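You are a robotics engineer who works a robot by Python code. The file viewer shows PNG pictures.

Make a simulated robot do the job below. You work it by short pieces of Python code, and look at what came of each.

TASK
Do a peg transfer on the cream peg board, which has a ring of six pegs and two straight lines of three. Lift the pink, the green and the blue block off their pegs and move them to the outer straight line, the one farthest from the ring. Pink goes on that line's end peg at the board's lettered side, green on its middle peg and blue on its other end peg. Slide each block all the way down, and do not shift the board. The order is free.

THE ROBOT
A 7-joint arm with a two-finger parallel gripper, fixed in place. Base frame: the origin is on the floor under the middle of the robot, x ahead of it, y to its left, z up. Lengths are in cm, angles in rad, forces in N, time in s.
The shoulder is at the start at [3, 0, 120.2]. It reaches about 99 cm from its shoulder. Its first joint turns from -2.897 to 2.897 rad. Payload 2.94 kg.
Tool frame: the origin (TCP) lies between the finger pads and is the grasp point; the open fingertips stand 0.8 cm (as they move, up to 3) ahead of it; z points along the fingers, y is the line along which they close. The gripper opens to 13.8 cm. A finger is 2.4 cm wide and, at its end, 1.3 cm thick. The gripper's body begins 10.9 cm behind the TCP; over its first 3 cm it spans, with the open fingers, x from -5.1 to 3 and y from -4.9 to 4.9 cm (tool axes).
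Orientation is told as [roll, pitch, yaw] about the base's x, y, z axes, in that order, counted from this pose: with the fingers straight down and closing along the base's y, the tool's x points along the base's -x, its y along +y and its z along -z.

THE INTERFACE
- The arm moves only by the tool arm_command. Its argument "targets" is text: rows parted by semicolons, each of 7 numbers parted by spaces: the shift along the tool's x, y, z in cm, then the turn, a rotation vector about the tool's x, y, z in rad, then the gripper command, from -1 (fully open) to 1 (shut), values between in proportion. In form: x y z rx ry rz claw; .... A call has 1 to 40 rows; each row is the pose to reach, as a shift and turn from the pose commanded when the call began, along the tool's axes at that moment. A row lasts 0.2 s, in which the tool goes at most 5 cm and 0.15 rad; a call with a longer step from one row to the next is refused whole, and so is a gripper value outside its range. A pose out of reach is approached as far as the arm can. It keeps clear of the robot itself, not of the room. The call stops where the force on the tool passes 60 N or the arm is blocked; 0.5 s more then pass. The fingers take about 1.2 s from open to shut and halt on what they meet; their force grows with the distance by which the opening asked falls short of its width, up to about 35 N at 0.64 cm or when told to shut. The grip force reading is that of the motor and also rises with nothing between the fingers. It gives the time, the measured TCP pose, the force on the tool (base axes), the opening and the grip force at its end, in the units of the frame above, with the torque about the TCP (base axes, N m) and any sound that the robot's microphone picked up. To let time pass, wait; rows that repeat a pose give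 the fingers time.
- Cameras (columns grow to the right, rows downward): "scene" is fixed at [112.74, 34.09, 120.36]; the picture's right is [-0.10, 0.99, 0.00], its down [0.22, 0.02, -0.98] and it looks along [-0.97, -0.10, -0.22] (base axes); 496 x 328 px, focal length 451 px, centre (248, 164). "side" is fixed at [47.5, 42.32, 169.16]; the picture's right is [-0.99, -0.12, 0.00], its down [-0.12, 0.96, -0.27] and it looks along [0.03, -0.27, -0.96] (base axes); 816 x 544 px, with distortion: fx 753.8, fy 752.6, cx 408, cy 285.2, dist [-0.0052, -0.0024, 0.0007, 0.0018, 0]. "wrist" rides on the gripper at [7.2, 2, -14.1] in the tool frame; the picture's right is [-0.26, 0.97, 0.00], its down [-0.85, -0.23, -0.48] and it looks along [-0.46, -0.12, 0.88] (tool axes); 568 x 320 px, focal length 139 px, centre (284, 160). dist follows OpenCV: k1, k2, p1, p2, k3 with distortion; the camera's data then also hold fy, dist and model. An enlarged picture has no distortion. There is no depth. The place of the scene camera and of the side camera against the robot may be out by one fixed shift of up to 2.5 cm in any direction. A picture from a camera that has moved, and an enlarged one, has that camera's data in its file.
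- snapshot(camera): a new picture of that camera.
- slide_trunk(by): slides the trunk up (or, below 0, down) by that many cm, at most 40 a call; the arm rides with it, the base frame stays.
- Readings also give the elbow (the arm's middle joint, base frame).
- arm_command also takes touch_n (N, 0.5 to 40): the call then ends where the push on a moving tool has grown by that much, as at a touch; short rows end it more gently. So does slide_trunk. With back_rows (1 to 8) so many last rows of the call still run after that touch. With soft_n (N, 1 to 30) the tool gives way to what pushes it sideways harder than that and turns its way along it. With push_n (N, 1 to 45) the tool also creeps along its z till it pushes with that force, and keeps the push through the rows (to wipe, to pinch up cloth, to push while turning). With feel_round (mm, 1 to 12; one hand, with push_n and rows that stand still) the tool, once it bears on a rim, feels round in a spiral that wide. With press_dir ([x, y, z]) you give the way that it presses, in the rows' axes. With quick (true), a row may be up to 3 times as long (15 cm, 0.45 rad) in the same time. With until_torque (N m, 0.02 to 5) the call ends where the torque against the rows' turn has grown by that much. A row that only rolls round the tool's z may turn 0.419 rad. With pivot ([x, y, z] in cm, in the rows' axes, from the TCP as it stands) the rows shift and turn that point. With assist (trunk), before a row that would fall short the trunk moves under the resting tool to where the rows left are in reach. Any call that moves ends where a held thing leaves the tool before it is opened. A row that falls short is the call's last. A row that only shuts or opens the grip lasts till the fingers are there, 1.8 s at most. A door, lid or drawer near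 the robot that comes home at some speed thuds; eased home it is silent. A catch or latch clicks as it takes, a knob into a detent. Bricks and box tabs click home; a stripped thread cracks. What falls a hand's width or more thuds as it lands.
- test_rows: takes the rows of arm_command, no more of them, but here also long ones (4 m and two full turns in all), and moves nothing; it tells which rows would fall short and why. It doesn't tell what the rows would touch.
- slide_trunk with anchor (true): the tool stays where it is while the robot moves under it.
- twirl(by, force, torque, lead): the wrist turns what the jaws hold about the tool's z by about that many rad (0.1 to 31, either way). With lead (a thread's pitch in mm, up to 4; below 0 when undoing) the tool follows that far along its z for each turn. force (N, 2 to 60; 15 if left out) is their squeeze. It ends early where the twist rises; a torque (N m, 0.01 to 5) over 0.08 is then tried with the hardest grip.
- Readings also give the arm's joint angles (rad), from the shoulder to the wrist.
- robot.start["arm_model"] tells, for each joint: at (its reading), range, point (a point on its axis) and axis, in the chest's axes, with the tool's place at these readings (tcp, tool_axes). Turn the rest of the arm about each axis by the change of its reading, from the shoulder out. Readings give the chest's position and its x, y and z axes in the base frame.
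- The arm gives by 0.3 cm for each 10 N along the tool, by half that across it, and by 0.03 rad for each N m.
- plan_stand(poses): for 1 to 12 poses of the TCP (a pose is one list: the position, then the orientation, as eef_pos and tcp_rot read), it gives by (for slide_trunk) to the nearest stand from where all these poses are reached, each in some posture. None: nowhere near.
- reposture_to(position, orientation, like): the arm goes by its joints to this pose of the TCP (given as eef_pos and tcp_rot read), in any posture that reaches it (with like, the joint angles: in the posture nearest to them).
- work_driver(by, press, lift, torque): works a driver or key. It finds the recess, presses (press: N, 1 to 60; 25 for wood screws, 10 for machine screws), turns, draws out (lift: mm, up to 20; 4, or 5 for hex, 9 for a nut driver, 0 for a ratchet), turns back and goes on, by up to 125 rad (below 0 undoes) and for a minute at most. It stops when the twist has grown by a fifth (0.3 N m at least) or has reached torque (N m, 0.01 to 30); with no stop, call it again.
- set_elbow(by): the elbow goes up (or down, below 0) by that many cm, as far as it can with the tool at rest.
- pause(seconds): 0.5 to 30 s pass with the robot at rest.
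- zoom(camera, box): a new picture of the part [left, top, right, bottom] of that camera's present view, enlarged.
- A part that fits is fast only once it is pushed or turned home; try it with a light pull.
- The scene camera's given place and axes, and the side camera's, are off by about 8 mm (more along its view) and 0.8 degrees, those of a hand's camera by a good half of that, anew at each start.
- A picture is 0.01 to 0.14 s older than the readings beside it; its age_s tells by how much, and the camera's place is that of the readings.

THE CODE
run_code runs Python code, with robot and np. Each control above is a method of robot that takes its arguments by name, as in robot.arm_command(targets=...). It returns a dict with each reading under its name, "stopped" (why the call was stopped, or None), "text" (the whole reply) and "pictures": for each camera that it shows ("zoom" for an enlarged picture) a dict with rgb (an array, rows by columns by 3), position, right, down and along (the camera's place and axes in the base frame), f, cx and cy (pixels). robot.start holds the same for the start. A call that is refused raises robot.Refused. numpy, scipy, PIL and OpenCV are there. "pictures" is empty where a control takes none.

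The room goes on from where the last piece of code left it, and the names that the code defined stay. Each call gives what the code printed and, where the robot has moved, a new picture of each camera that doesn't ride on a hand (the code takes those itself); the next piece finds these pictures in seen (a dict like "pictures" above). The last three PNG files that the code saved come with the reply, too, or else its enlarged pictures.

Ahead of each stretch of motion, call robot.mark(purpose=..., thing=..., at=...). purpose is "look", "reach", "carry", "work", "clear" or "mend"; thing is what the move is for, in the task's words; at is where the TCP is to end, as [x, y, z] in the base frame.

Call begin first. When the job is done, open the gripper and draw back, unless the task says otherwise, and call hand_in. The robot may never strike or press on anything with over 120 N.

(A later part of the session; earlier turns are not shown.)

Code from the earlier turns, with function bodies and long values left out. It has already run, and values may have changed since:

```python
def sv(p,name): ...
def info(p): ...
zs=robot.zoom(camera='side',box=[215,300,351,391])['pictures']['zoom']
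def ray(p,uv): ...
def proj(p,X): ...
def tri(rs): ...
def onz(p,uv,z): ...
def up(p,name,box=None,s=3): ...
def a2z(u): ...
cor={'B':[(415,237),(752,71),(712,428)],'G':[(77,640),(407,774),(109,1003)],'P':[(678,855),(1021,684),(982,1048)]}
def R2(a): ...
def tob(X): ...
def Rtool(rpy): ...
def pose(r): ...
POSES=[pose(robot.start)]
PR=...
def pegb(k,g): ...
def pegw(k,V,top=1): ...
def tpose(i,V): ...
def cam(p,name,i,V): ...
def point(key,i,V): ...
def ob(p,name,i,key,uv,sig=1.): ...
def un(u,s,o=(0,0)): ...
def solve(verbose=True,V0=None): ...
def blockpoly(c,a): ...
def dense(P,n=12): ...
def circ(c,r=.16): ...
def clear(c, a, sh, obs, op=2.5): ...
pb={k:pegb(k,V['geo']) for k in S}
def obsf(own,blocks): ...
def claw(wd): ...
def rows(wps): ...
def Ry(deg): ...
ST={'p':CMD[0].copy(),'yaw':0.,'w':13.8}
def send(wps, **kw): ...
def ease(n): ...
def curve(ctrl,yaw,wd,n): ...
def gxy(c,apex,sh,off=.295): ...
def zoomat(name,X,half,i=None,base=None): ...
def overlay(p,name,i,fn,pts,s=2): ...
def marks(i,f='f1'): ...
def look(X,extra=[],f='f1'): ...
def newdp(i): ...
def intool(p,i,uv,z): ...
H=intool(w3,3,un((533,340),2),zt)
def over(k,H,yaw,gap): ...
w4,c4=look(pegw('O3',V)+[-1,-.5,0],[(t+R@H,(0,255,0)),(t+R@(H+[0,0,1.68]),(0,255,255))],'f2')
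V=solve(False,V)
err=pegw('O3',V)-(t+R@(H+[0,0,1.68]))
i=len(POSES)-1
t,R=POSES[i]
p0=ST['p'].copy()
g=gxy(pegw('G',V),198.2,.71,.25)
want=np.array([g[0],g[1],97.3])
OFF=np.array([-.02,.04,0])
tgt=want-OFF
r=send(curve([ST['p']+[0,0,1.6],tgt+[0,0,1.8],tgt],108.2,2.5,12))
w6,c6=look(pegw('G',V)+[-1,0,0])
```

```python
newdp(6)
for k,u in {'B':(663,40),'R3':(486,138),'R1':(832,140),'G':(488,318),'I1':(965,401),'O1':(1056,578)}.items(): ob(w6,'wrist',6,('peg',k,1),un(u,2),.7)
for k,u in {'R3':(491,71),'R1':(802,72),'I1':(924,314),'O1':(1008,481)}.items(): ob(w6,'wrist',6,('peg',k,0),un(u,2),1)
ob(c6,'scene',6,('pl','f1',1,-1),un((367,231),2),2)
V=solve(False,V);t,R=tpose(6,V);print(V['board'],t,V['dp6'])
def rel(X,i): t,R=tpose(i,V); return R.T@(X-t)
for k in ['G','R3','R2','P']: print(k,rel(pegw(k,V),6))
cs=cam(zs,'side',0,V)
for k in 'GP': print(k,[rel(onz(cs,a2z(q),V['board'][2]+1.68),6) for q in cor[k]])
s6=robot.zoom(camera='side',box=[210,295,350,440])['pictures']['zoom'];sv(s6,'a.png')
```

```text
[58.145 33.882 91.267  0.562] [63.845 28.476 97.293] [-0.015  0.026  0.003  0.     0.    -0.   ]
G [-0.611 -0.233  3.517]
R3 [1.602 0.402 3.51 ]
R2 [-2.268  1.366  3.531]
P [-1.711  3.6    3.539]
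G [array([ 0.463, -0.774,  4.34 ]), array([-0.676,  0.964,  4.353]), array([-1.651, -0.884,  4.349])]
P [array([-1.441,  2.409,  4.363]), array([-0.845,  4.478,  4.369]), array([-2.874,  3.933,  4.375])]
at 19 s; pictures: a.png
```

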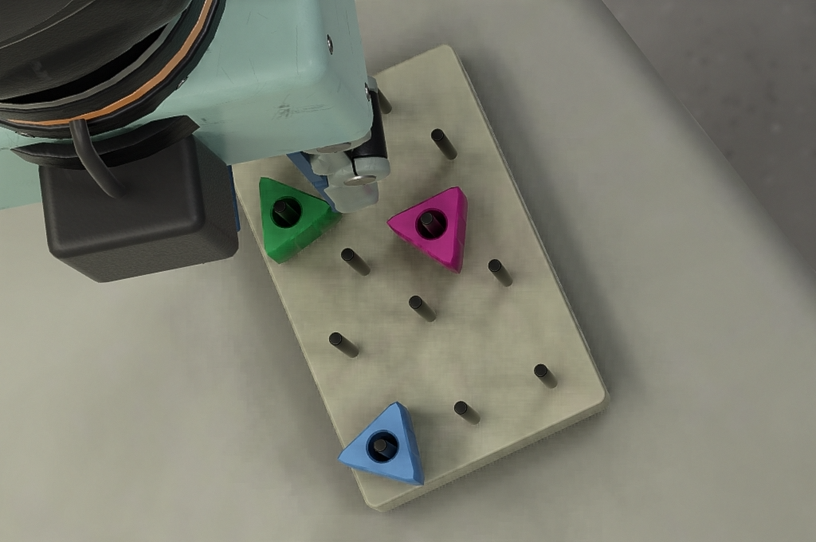

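```python
tgt=ST['p']+[0,0,-2.48]
robot.mark(purpose='reach',thing='green block',at=tgt.tolist())
r=send(curve([tgt],108.2,2.5,8),touch_n=4)
POSES.append(pose(r));w7,c7=look(pegw('G',V)+[-1,0,-.5]);up(w7,'c.png',None,2)
if r['stopped'] is None and abs(r['force'][2])<2.5:
    r=send([(ST['p'],108.2,2.05),(ST['p'],108.2,1.5)])
    if r['grasp_force']>6 and 1.7<r['width']<2.1:
        tgt=ST['p']+[0,0,3.6]
        robot.mark(purpose='carry',thing='green block',at=tgt.tolist())
        r=send(curve([tgt],108.2,1.5,7))
    POSES.append(pose(r));w8,c8=look(ST['p']-[0,0,3.7],f='f2')
```

```text
stopped None cmd [63.853 28.352 94.82 ] 1.888 read [63.94, 28.34, 94.89] [0.004, -0.004, 1.887] F [1.3, -0.1, 0.3] w 2.49 g 0.0
tcp from cam [63.871 28.281 94.881]
stopped None cmd [63.853 28.352 94.82 ] 1.888 read [63.93, 28.33, 94.92] [0.004, -0.004, 1.887] F [-0.4, 0.2, -0.4] w 1.97 g 20.5
stopped None cmd [63.853 28.352 98.42 ] 1.888 read [63.88, 28.53, 98.62] [0.004, -0.004, 1.887] F [0.0, 0.4, 0.7] w 1.97 g 20.3
tcp from cam [64.051 28.441 98.421]
at 24 s; pictures: scene, side, c.png, a.png, b.png
```

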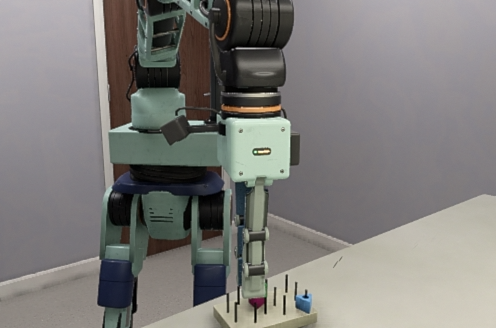

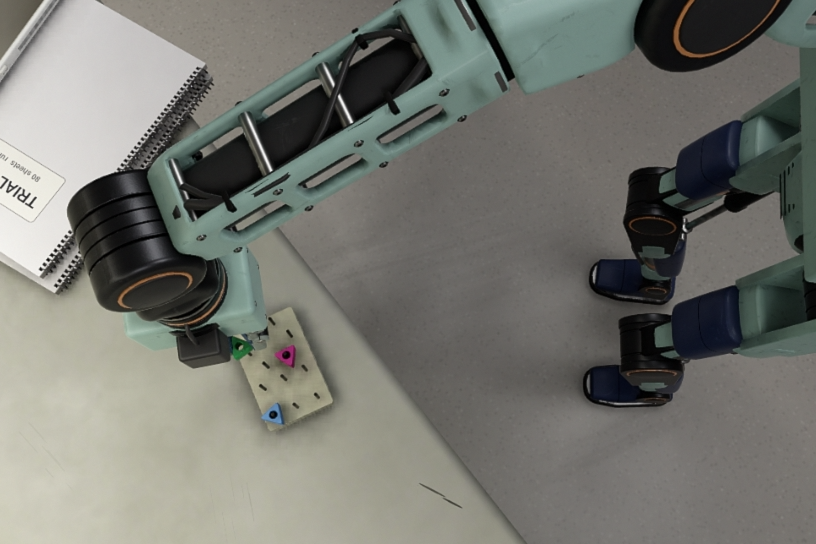

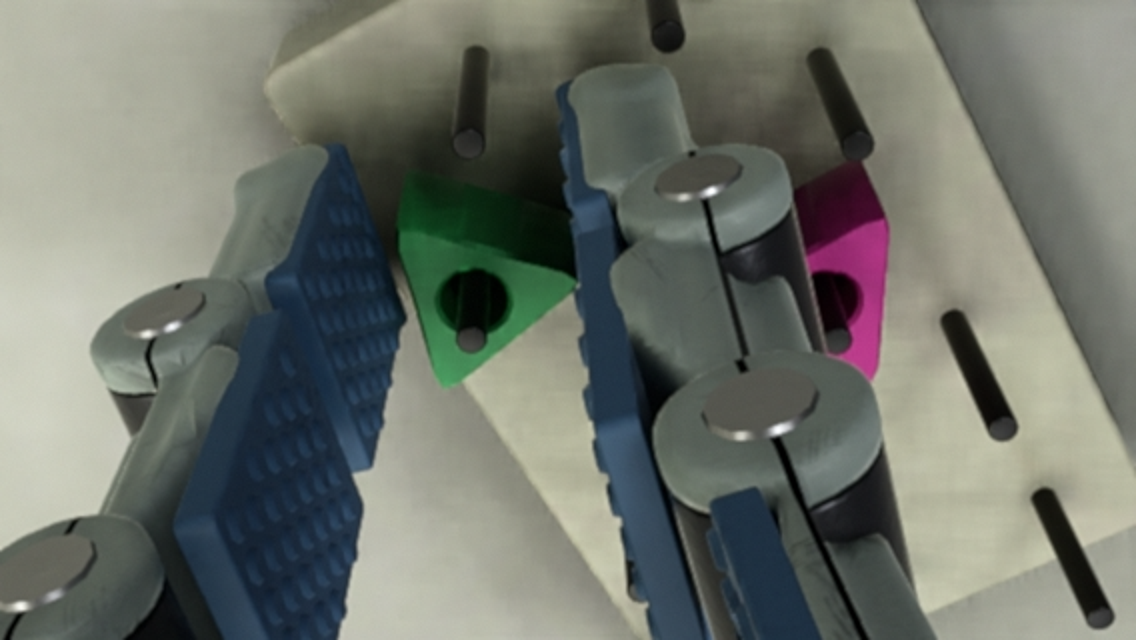

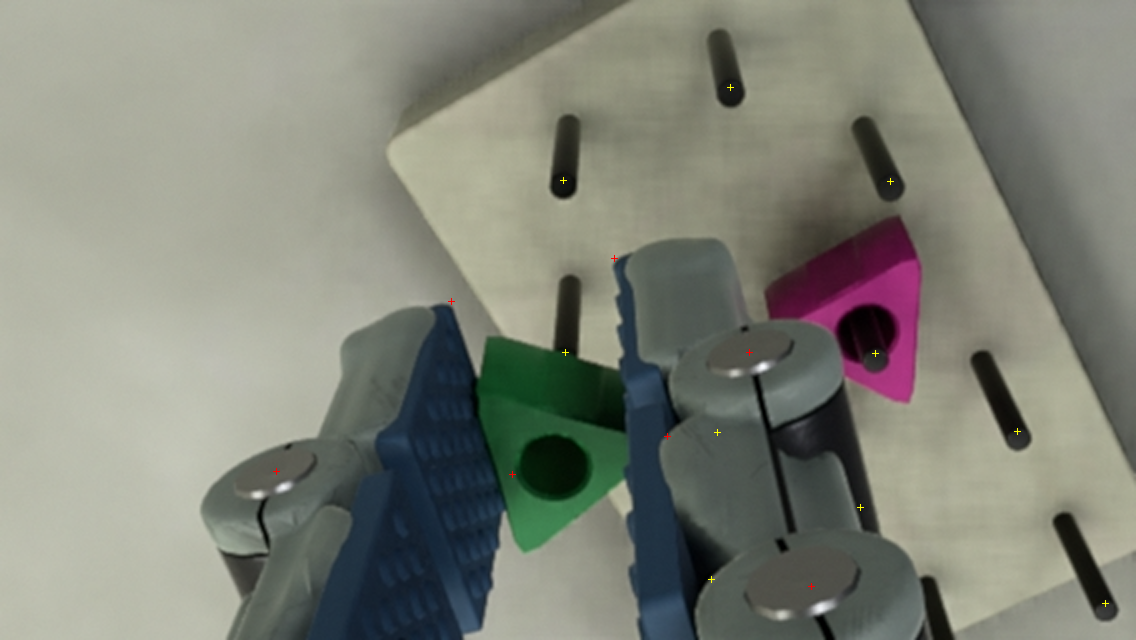

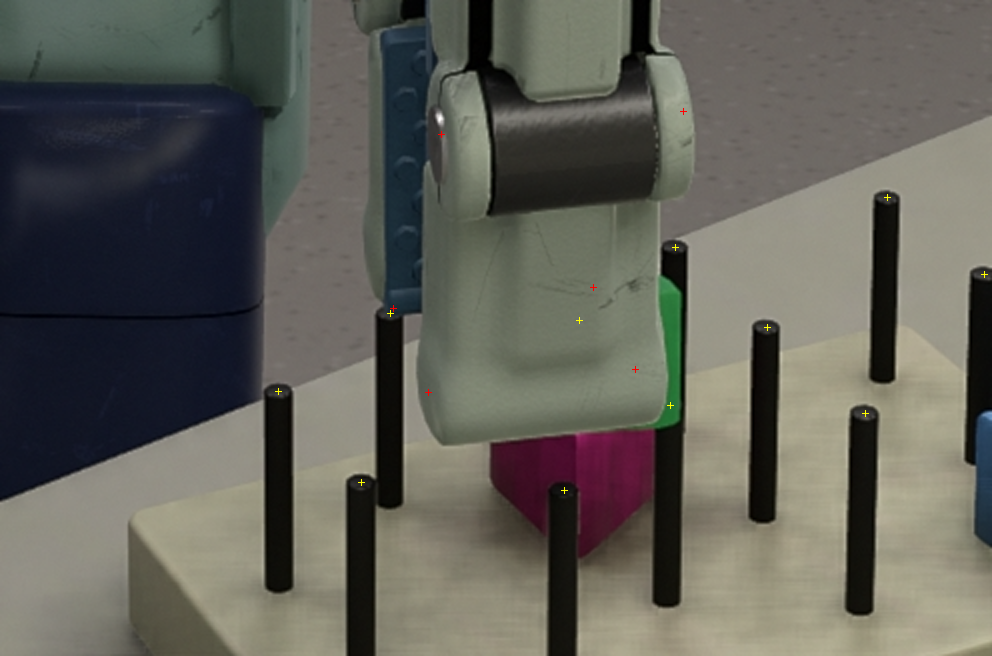

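```python
newdp(7)
for k,u in {'B':(668,35),'R3':(469,142),'R1':(857,144),'G':(471,337),'I1':(1002,427),'O1':(1100,616)}.items(): ob(w7,'wrist',7,('peg',k,1),un(u,2),.7)
V=solve(False,V)
zt=tpose(7,V)[0][2]-(V['board'][2]+1.68)
H=intool(w8,8,un((554,467),2),zt);print('hole',H)
print([intool(w8,8,un(u,2),zt) for u in [(479,398),(524,553)]],intool(w8,8,un((488,337),2),zt+1.68))
OFF=np.array([-.03,.07,.03])
want=over('O2',H,42.2,.45);tgt=want-OFF;print(want)
robot.mark(purpose='carry',thing='green block',at=(want-[0,0,2.95]).tolist())
r=send(curve([(ST['p']+tgt)/2+[0,0,.8],tgt+[0,0,1.0],tgt],42.2,1.5,13))
POSES.append(pose(r));i=len(POSES)-1;t,R=POSES[i];print(i)
w9,c9=look(pegw('O2',V)+[0,-.5,0],[(t+R@H,(255,255,255)),(t+R@(H+[0,0,1.68]),(0,255,255))],'f2')
```

```text
hole [-0.691 -0.261  1.964]
[array([ 0.365, -0.813,  1.964]), array([-1.687, -0.927,  1.964])] [ 0.377 -0.834  3.644]
[57.471 33.609 97.862]
stopped None cmd [57.501 33.539 97.832] 0.737 read [57.32, 33.74, 97.92] [0.002, -0.001, 0.734] F [0.0, 0.3, 0.7] w 1.97 g 20.3
9
tcp from cam [57.467 33.498 97.943]
at 27 s; pictures: scene, side, a.png, b.png
```

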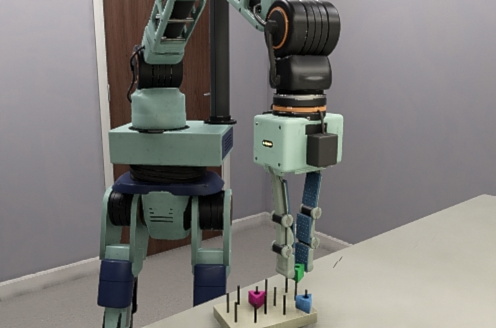

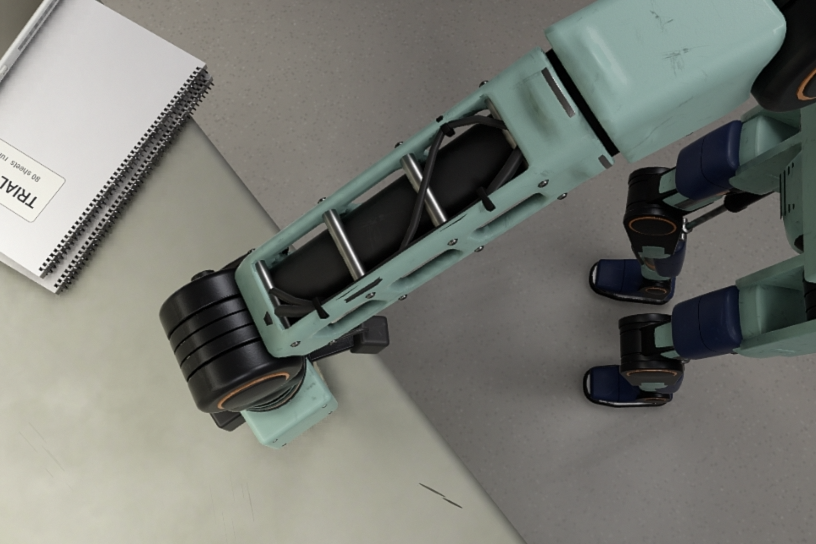

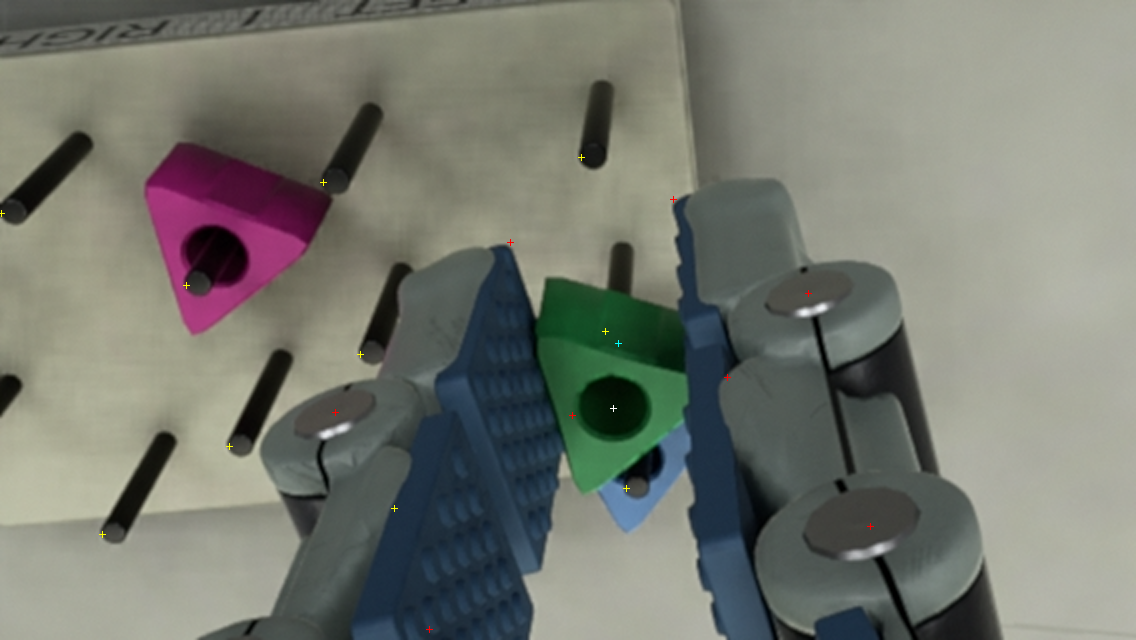

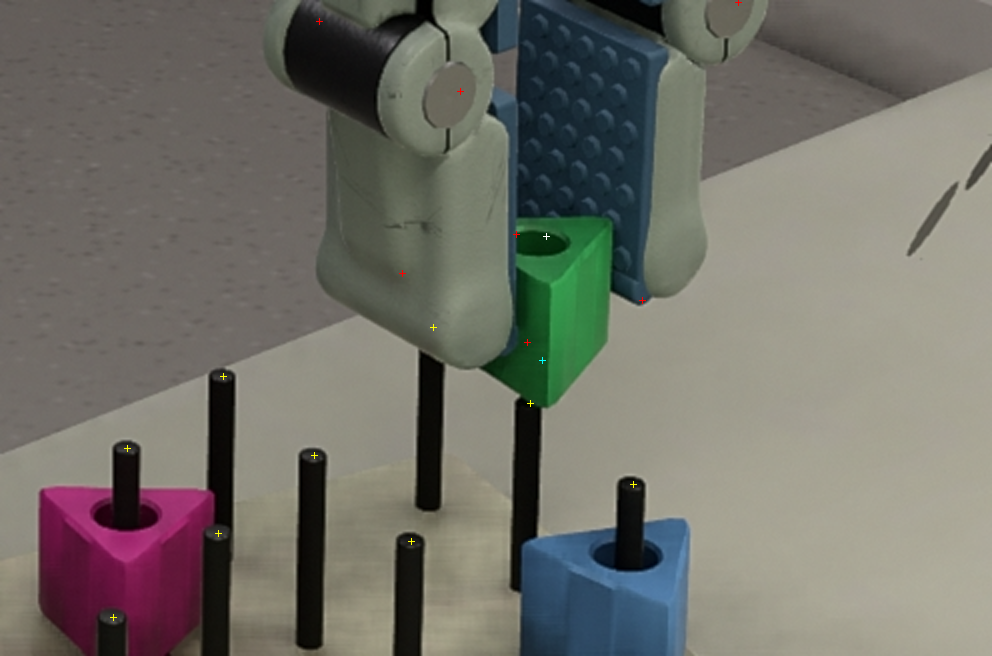

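```python
PR['dp9']=([0]*6,[.1]*3+[.002]*3)
for k,u in {'O1':(593,155),'O3':(637,486),'P':(198,283),'R2':(240,445),'I2':(372,352),'I1':(335,180),'R1':(13,211),'G':(113,532)}.items(): ob(w9,'wrist',9,('peg',k,1),un(u,2),.7)
ob(w9,'wrist',9,('peg','O2',0),un((622,252),2),1)
ob(c9,'scene',9,('pl','f2',-1,-1),un((450,95),2),1)
PR['HG']=(list(H),[.2]*3)
ob(w9,'wrist',9,('tool','HG'),un((614,408),2),1);ob(c9,'scene',9,('tool','HG'),un((536,242),2),1)
V=solve(False,V);t,R=tpose(9,V);print(V['board'],t,V['dp9'],V['HG'])
err=pegw('O2',V)-(t+R@(V['HG']+[0,0,1.68]));print(err)
if np.linalg.norm(err[:2])<.13:
    tgt=ST['p']+[err[0],err[1]+.04,err[2]-V['geo'][4]-.02]
    robot.mark(purpose='carry',thing='green block',at=tgt.tolist())
    r=send(curve([tgt],42.2,1.5,10),touch_n=5);print(r['text'])
    POSES.append(pose(r))
    w10,c10=look(pegw('O2',V)+[0,-.3,-1],[(pegw('O2',V,0)+[0,0,1.68],(255,255,255))],'f2')
```

```text
[58.152 33.888 91.259  0.562] [57.404 33.632 97.911] [ 0.084 -0.108 -0.009 -0.    -0.    -0.   ] [-0.706 -0.264  1.988]
[ 0.049 -0.028 -0.469]
stopped None cmd [57.549 33.551 94.828] 0.737 read [57.57, 33.64, 94.91] [0.001, 0.0, 0.736] F [0.0, -0.3, 0.1] w 1.97 g 19.6
time_s: 29.2
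eef_pos: [57.57, 33.64, 94.91]
tcp_rot: [0.001, 0.0, 0.736]
force: [0.0, -0.3, 0.1]
moment: [0.02, -0.04, 0.01]
width: 1.97
grasp_force: 19.6
joint angles: [-0.517, 1.0, 0.068, 1.101, -0.065, 1.044, -0.15]
elbow: [30.75, 16.2, 136.62]
joints allow a turn about the tool's z of: [3.491, -3.142]
trunk travel left (down, up): [-42.2, 3.2]
chest position: [0.05, -0.1, 120.26]
chest axes: [[1.0, 0.0, 0.0001], [0.0, 1.0, 0.0], [-0.0001, 0.0, 1.0]]
tcp from cam [57.54  33.642 94.908]
at 29 s; pictures: scene, side, a.png, b.png
```

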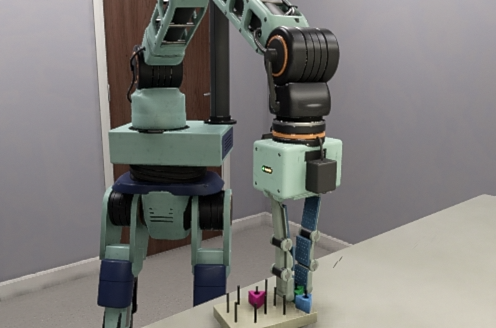

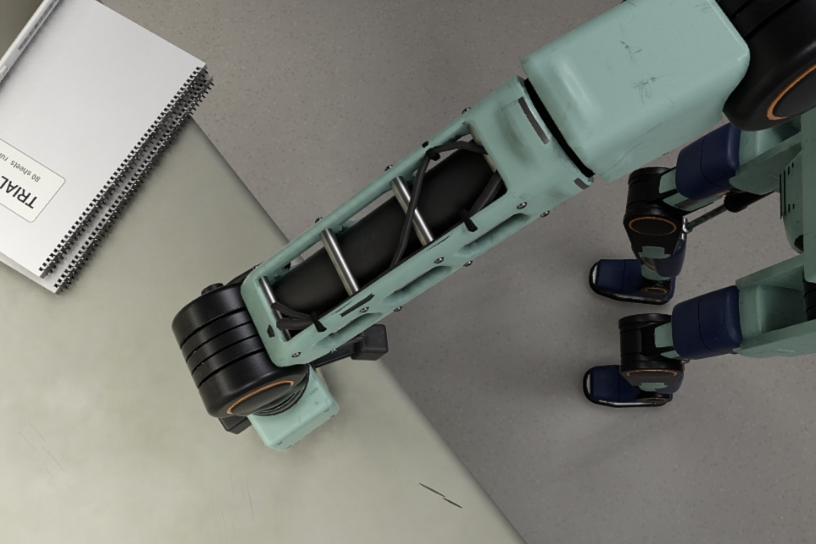

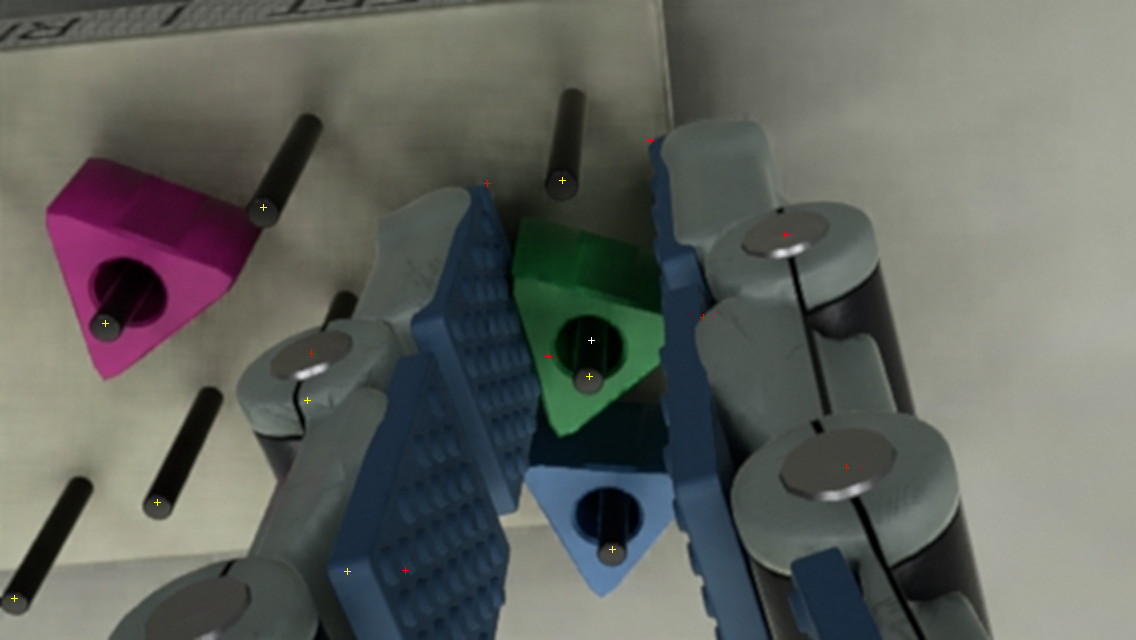

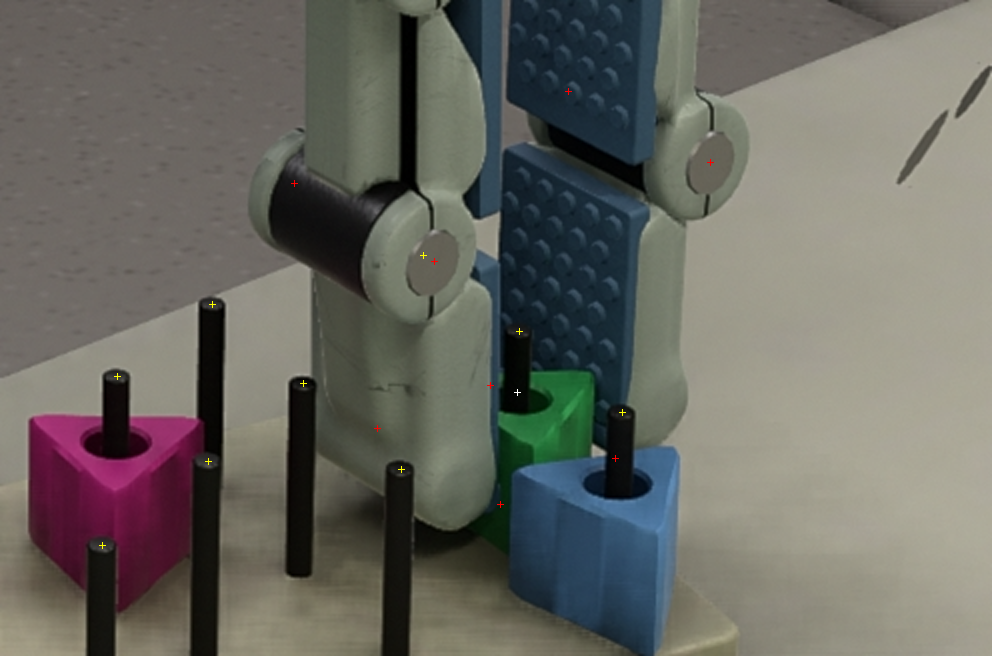

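```python
p0=ST['p'].copy()
robot.mark(purpose='clear',thing='green block',at=(p0+[0,0,2.7]).tolist())
r=send([(p0,42.2,2.5)]+[(p0+[0,0,2.7*s],42.2,2.5) for s in ease(5)])
g=gxy(pegw('P',V),4.3,-.6,.26);want=np.array([g[0],g[1],97.3]);OFF=np.array([0,.06,0.03]);tgt=want-OFF;print(want)
robot.mark(purpose='reach',thing='pink block',at=[float(g[0]),float(g[1]),94.85])
r=send(curve([ST['p']+[0,0,1.5],tgt+[0,0,1.7],tgt],94.3,2.5,11))
POSES.append(pose(r));print(len(POSES)-1);w11,c11=look(pegw('P',V))
```

```text
stopped None cmd [57.549 33.551 97.528] 0.737 read [57.7, 33.59, 97.53] [0.001, -0.002, 0.736] F [-0.6, 0.2, 0.0] w 2.49 g 0.1
[60.182 28.404 97.3  ]
stopped None cmd [60.182 28.344 97.27 ] 1.646 read [60.07, 28.34, 97.3] [0.002, -0.006, 1.644] F [0.6, 0.4, -0.5] w 2.49 g 0.1
11
tcp from cam [60.114 28.419 97.449]
at 33 s; pictures: scene, side, a.png, b.png
```

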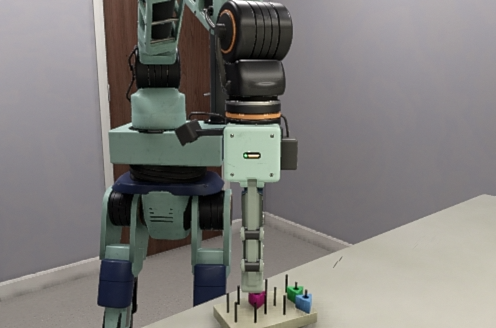

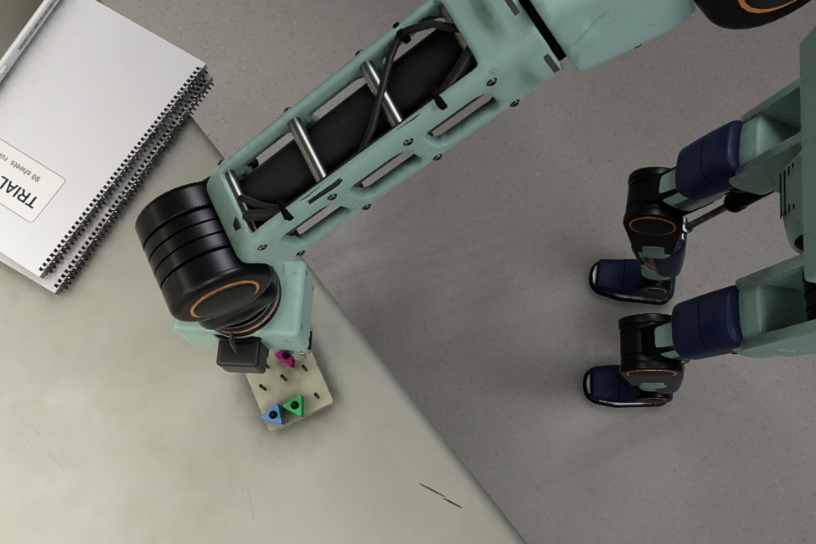

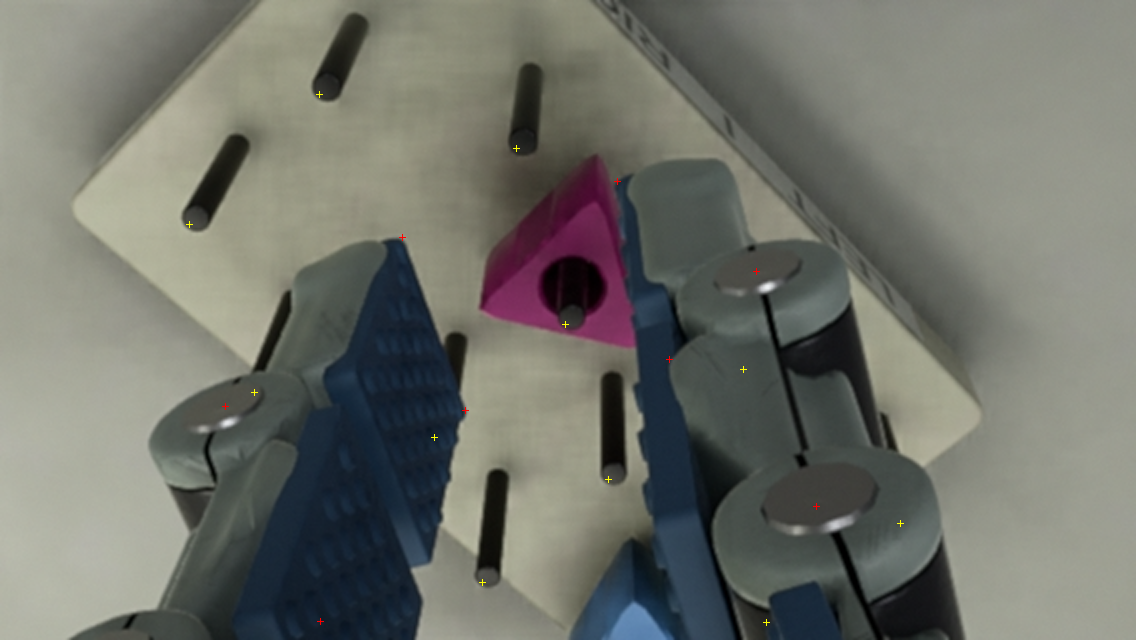

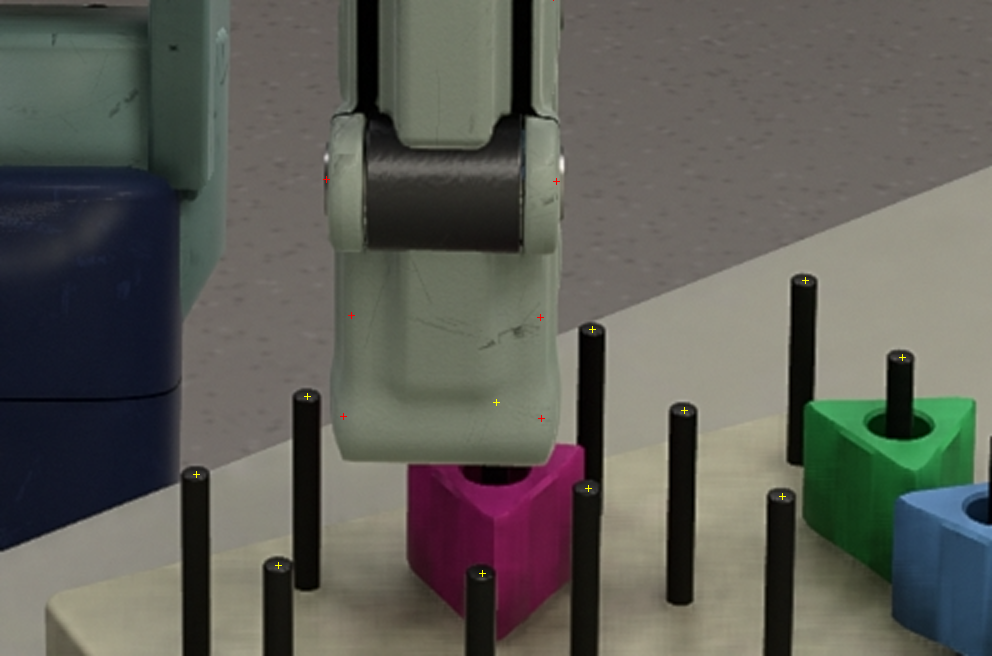

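```python
PR['dp11']=([0]*6,[.1]*3+[.002]*3)
for k,u in {'B':(326,87),'R3':(196,217),'R1':(523,141),'P':(571,316),'I2':(614,473),'I3':(488,576)}.items(): ob(w11,'wrist',11,('peg',k,1),un(u,2),.7)
ob(c11,'scene',11,('pl','f1',1,-1),un((329,181),2),2);ob(c11,'scene',11,('pl','f1',-1,-1),un((560,182),2),2)
V=solve(False,V);t,R=tpose(11,V);print(t,V['dp11'])
for k in ['P','R2','I1','R1']: print(k,rel(pegw(k,V),11))
cs=cam(zs,'side',0,V);print([rel(onz(cs,a2z(q),V['board'][2]+1.68),11) for q in cor['P']])
e=want-t;print(e)
if np.linalg.norm(e[:2])<.12:
    tgt=ST['p']+[e[0],e[1]+.03,-2.47]
    robot.mark(purpose='reach',thing='pink block',at=tgt.tolist())
    r=send(curve([tgt],94.3,2.5,8),touch_n=4)
    POSES.append(pose(r));w12,c12=look(pegw('P',V)+[0,0,-.5]);up(w12,'c.png',None,2)
    if r['stopped'] is None and abs(r['force'][2])<2.5:
        r=send([(ST['p'],94.3,2.05),(ST['p'],94.3,1.5)])
        if r['grasp_force']>6 and 1.7<r['width']<2.1:
            tgt=ST['p']+[0,0,3.6]
            robot.mark(purpose='carry',thing='pink block',at=tgt.tolist())
            r=send(curve([tgt],94.3,1.5,7))
        POSES.append(pose(r));w13,c13=look(ST['p']-[0,0,3.7],f='f2')
```

```text
[60.156 28.392 97.336] [ 0.086  0.052  0.036  0.    -0.    -0.   ]
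P [-0.585  0.232  3.57 ]
R2 [-1.668 -1.802  3.573]
I1 [-1.777  2.17   3.582]
R1 [1.719 0.311 3.556]
[array([-0.609, -0.987,  4.403]), array([0.473, 0.878, 4.4  ]), array([-1.631,  0.842,  4.413])]
[ 0.026  0.013 -0.036]
stopped None cmd [60.208 28.387 94.8  ] 1.646 read [60.18, 28.38, 94.7] [0.002, -0.002, 1.643] F [-0.4, 0.1, 1.0] w 2.49 g 0.1
tcp from cam [60.145 28.362 94.69 ]
stopped None cmd [60.208 28.387 94.8  ] 1.646 read [60.16, 28.4, 94.69] [0.002, -0.002, 1.643] F [0.1, -0.1, 0.0] w 1.96 g 20.0
stopped None cmd [60.208 28.387 98.4  ] 1.646 read [60.17, 28.5, 98.61] [0.002, -0.002, 1.643] F [0.0, -0.3, -0.2] w 1.96 g 19.9
tcp from cam [60.175 28.522 98.46 ]
at 38 s; pictures: scene, side, c.png, a.png, b.png
```

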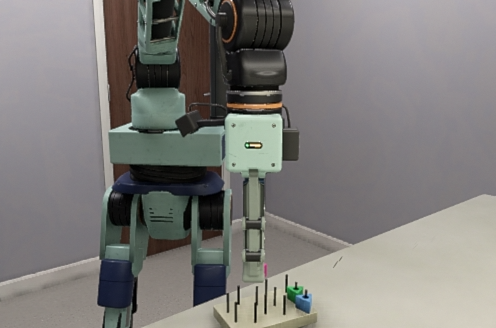

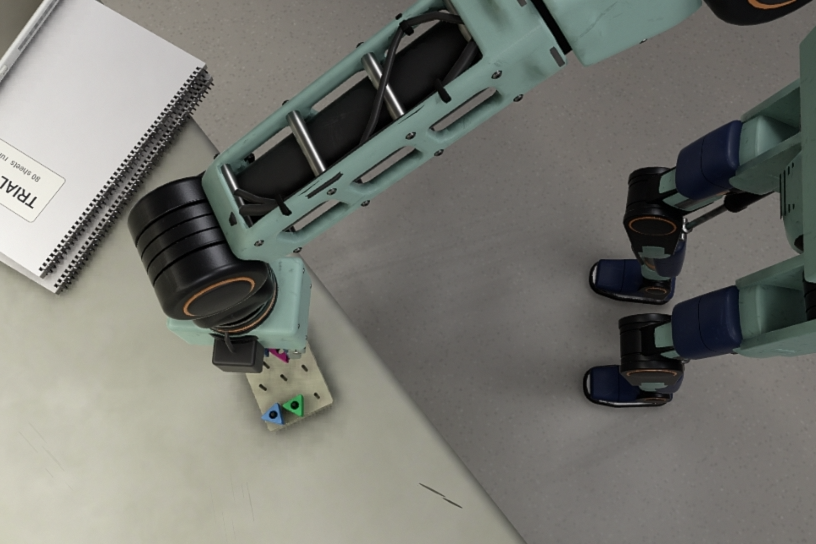

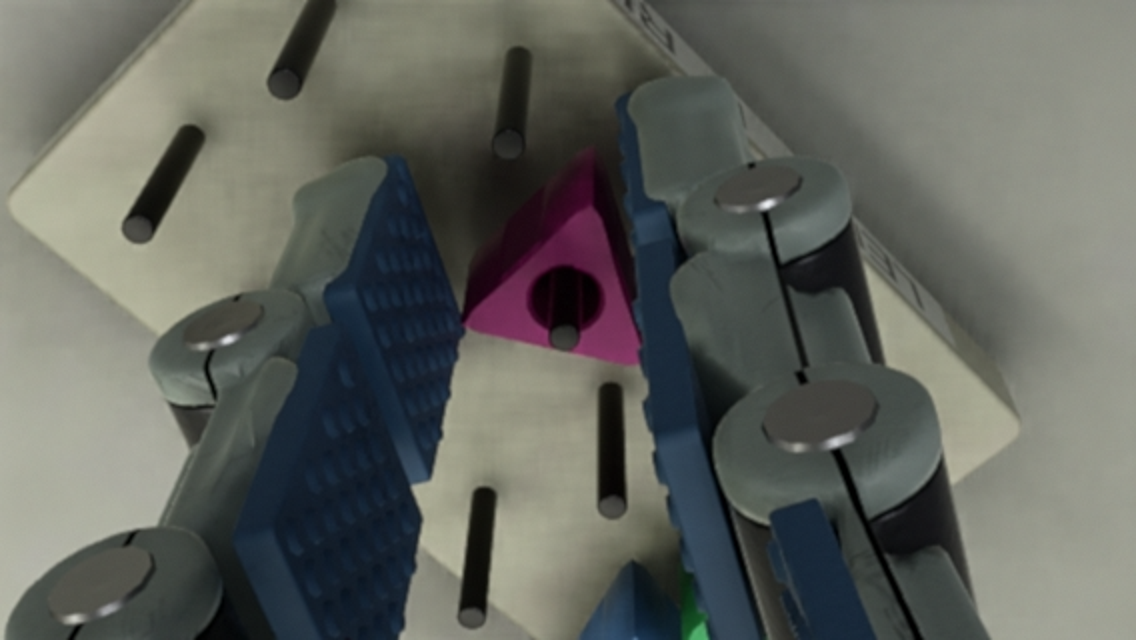

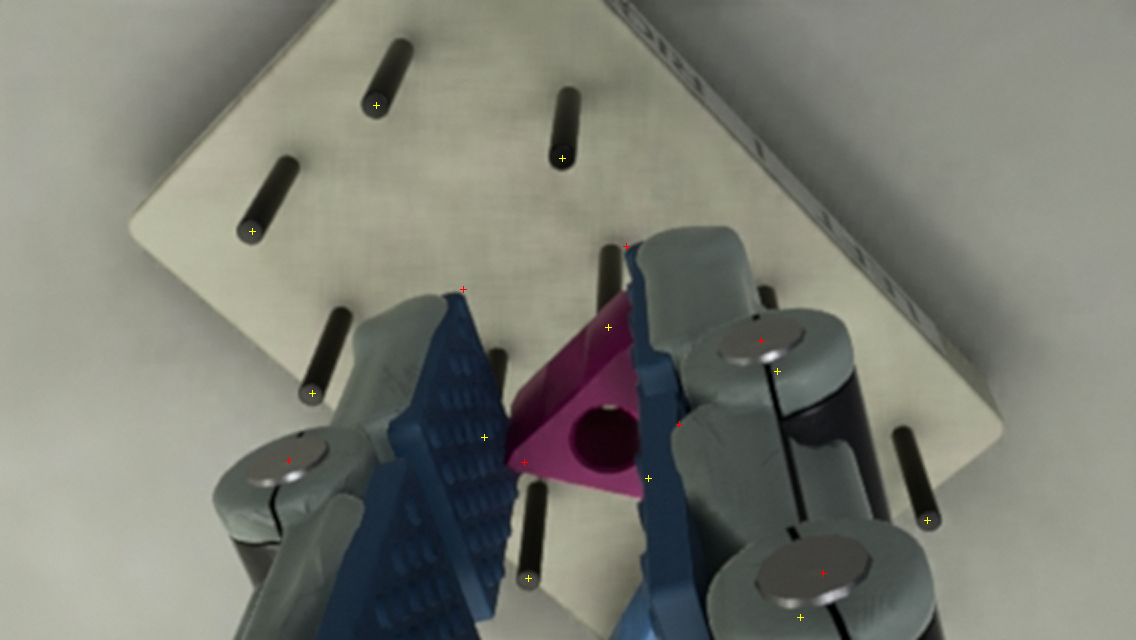

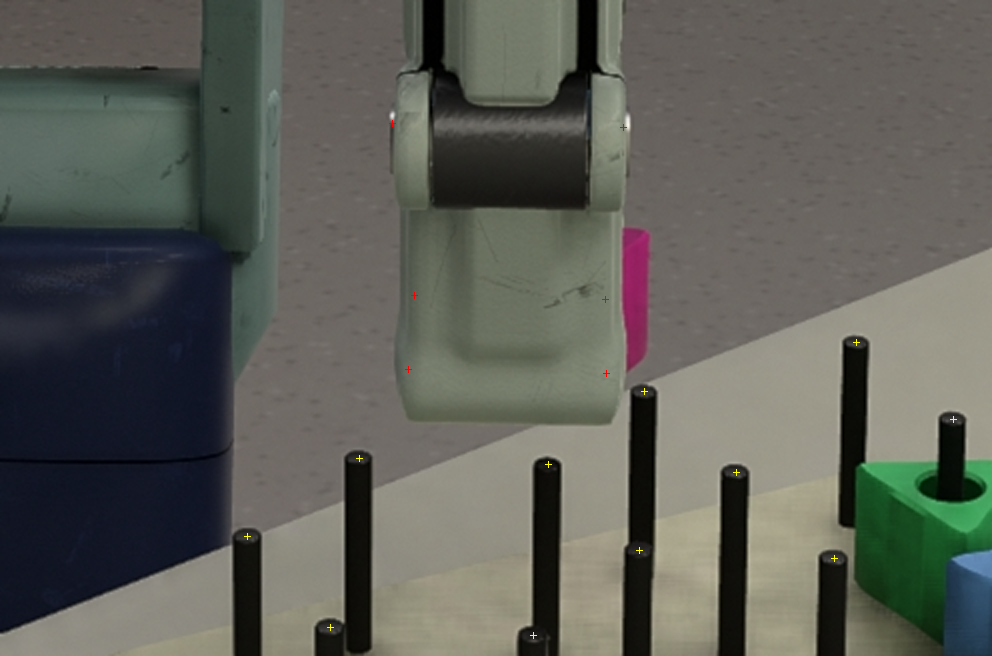

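```python
PR['dp12']=([0]*6,[.1]*3+[.002]*3)
for k,u in {'B':(285,83),'R3':(138,228),'R1':(508,143),'P':(564,336),'I2':(612,505),'I3':(472,615)}.items(): ob(w12,'wrist',12,('peg',k,1),un(u,2),.7)
V=solve(False,V)
zt=tpose(12,V)[0][2]-(V['board'][2]+1.68)
H=intool(w13,13,un((607,438),2),zt);print('hole',H)
for a in (240,245,250):
    A=dense(blockpoly(pb['O1'],a));B=dense(blockpoly(pb['O2'],98))
    print(a,clear(pb['O1'],a,-.6,obsf('O1',{'O2':98})),np.linalg.norm(A[:,None]-B[None],axis=2).min())
OFF=np.array([-.03,.07,.05])
want=over('O1',H,7.2,.45);tgt=want-OFF;print(want)
robot.mark(purpose='carry',thing='pink block',at=(want-[0,0,2.95]).tolist())
r=send(curve([(ST['p']+tgt)/2+[0,0,.7],tgt+[0,0,1.0],tgt],7.2,1.5,16))
POSES.append(pose(r));i=len(POSES)-1;t,R=POSES[i];print(i)
w14,c14=look(pegw('O1',V)+[.5,-.5,0],[(t+R@H,(255,255,255)),(t+R@(H+[0,0,1.68]),(0,255,255))],'f2')
```

```text
hole [-0.558  0.265  1.862]
240 [('bO2', 0.63), ('I1', 0.79), ('O2', 1.24)] 0.3333145121986098
245 [('I1', 0.55), ('bO2', 0.79), ('O2', 1.33)] 0.37655896964493646
250 [('I1', 0.31), ('bO2', 0.92), ('O2', 1.42)] 0.4341162612365451
[55.68  32.325 97.757]
stopped None cmd [55.71  32.255 97.707] 0.126 read [55.75, 32.25, 97.83] [0.0, -0.004, 0.126] F [0.1, 0.4, 0.0] w 1.96 g 19.9
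14
tcp from cam [55.6   32.418 97.819]
at 42 s; pictures: scene, side, a.png, b.png
```

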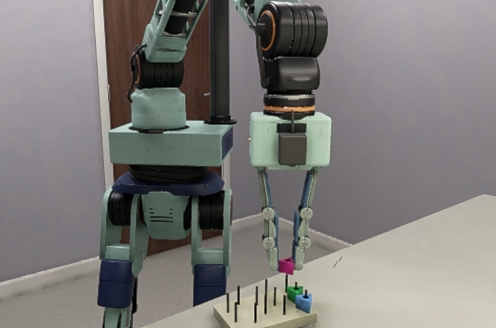

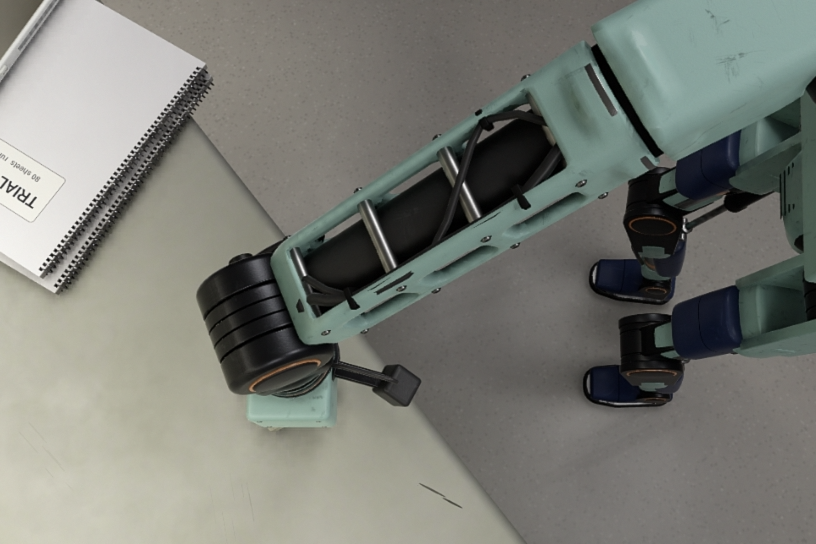

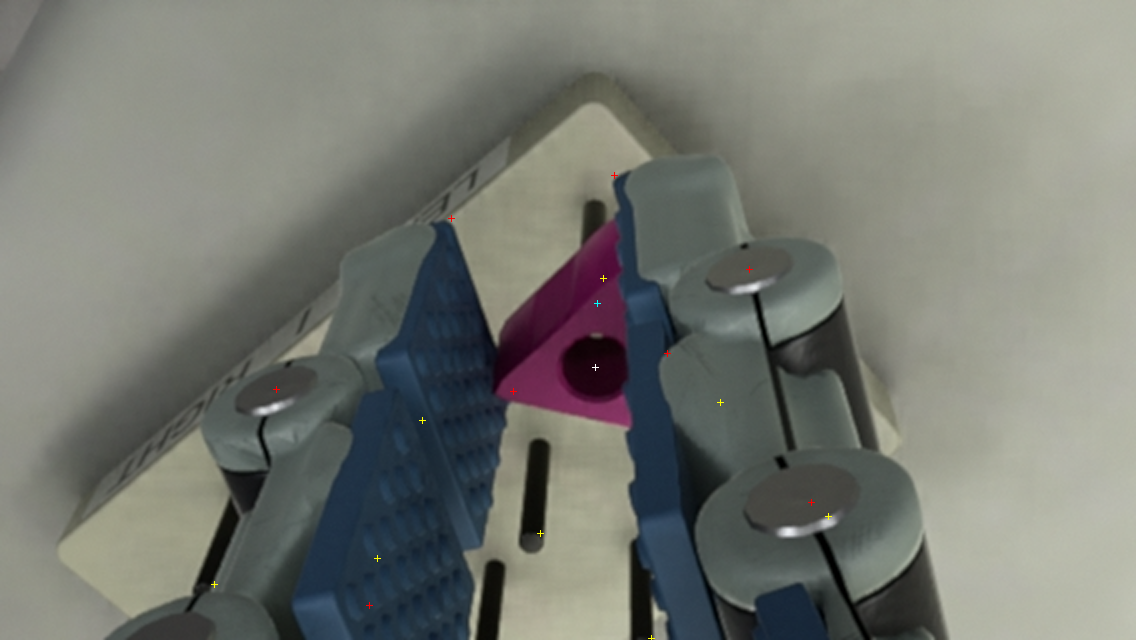

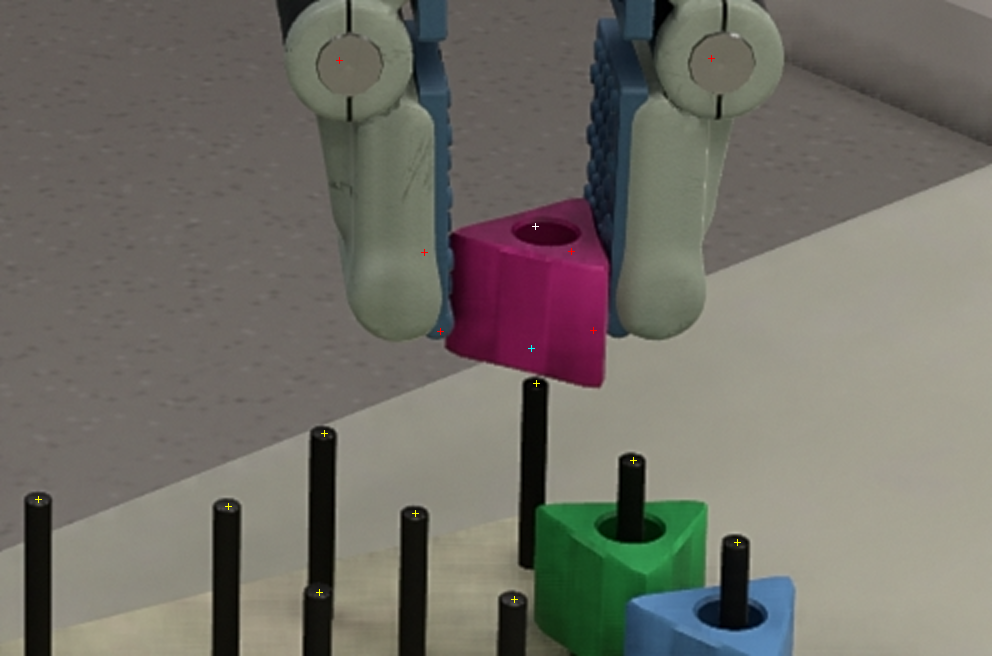

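```python
PR['dp14']=([0]*6,[.1]*3+[.002]*3)
ob(w14,'wrist',14,('peg','I2',1),un((532,542),2),.7)
for k,u in {'O1':(594,210),'I2':(539,448),'R2':(494,569)}.items(): ob(w14,'wrist',14,('peg',k,0),un(u,2),1)
ob(c14,'scene',14,('pl','f2',-1,-1),un((350,65),2),.7);ob(c14,'scene',14,('pl','f2',-1,1),un((722,63),2),.7)
PR['HP']=(list(H),[.2]*3)
ob(w14,'wrist',14,('tool','HP'),un((596,368),2),1);ob(c14,'scene',14,('tool','HP'),un((546,232),2),1)
V=solve(False,V);t,R=tpose(14,V);print(V['board'],t,V['dp14'],V['HP'])
err=pegw('O1',V)-(t+R@(V['HP']+[0,0,1.68]));print(err)
if np.linalg.norm(err[:2])<.16:
    tgt=ST['p']+[err[0]-.06,err[1],err[2]-V['geo'][4]-.02]
    robot.mark(purpose='carry',thing='pink block',at=tgt.tolist())
    r=send(curve([tgt+[0,0,1.7],tgt],7.2,1.5,10),touch_n=5);print(r['text'])
    POSES.append(pose(r))
    w15,c15=look(pegw('O1',V)+[.5,0,-1],[(pegw('O1',V,0)+[0,0,1.68],(255,255,255))],'f2')
```

```text
[58.154 33.875 91.266  0.562] [55.693 32.377 97.748] [-0.057  0.127 -0.082  0.001  0.    -0.   ] [-0.575  0.271  1.866]
[-0.036 -0.073 -0.429]
stopped None cmd [55.614 32.182 94.748] 0.126 read [55.77, 32.21, 94.75] [0.001, -0.004, 0.126] F [0.0, 0.2, -0.9] w 1.96 g 19.9
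time_s: 44.2
eef_pos: [55.77, 32.21, 94.75]
tcp_rot: [0.001, -0.004, 0.126]
force: [0.0, 0.2, -0.9]
moment: [0.01, -0.01, -0.03]
width: 1.96
grasp_force: 19.9
joint angles: [-0.599, 0.929, -0.082, 1.244, 0.079, 0.969, 0.379]
elbow: [28.79, 17.14, 138.79]
joints allow a turn about the tool's z of: [2.967, -3.84]
trunk travel left (down, up): [-42.2, 3.2]
chest position: [-0.05, -0.07, 120.08]
chest axes: [[1.0, 0.0, 0.0], [0.0, 1.0, -0.0001], [0.0, 0.0001, 1.0]]
tcp from cam [55.738 32.342 94.817]
at 44 s; pictures: scene, side, a.png, b.png
```

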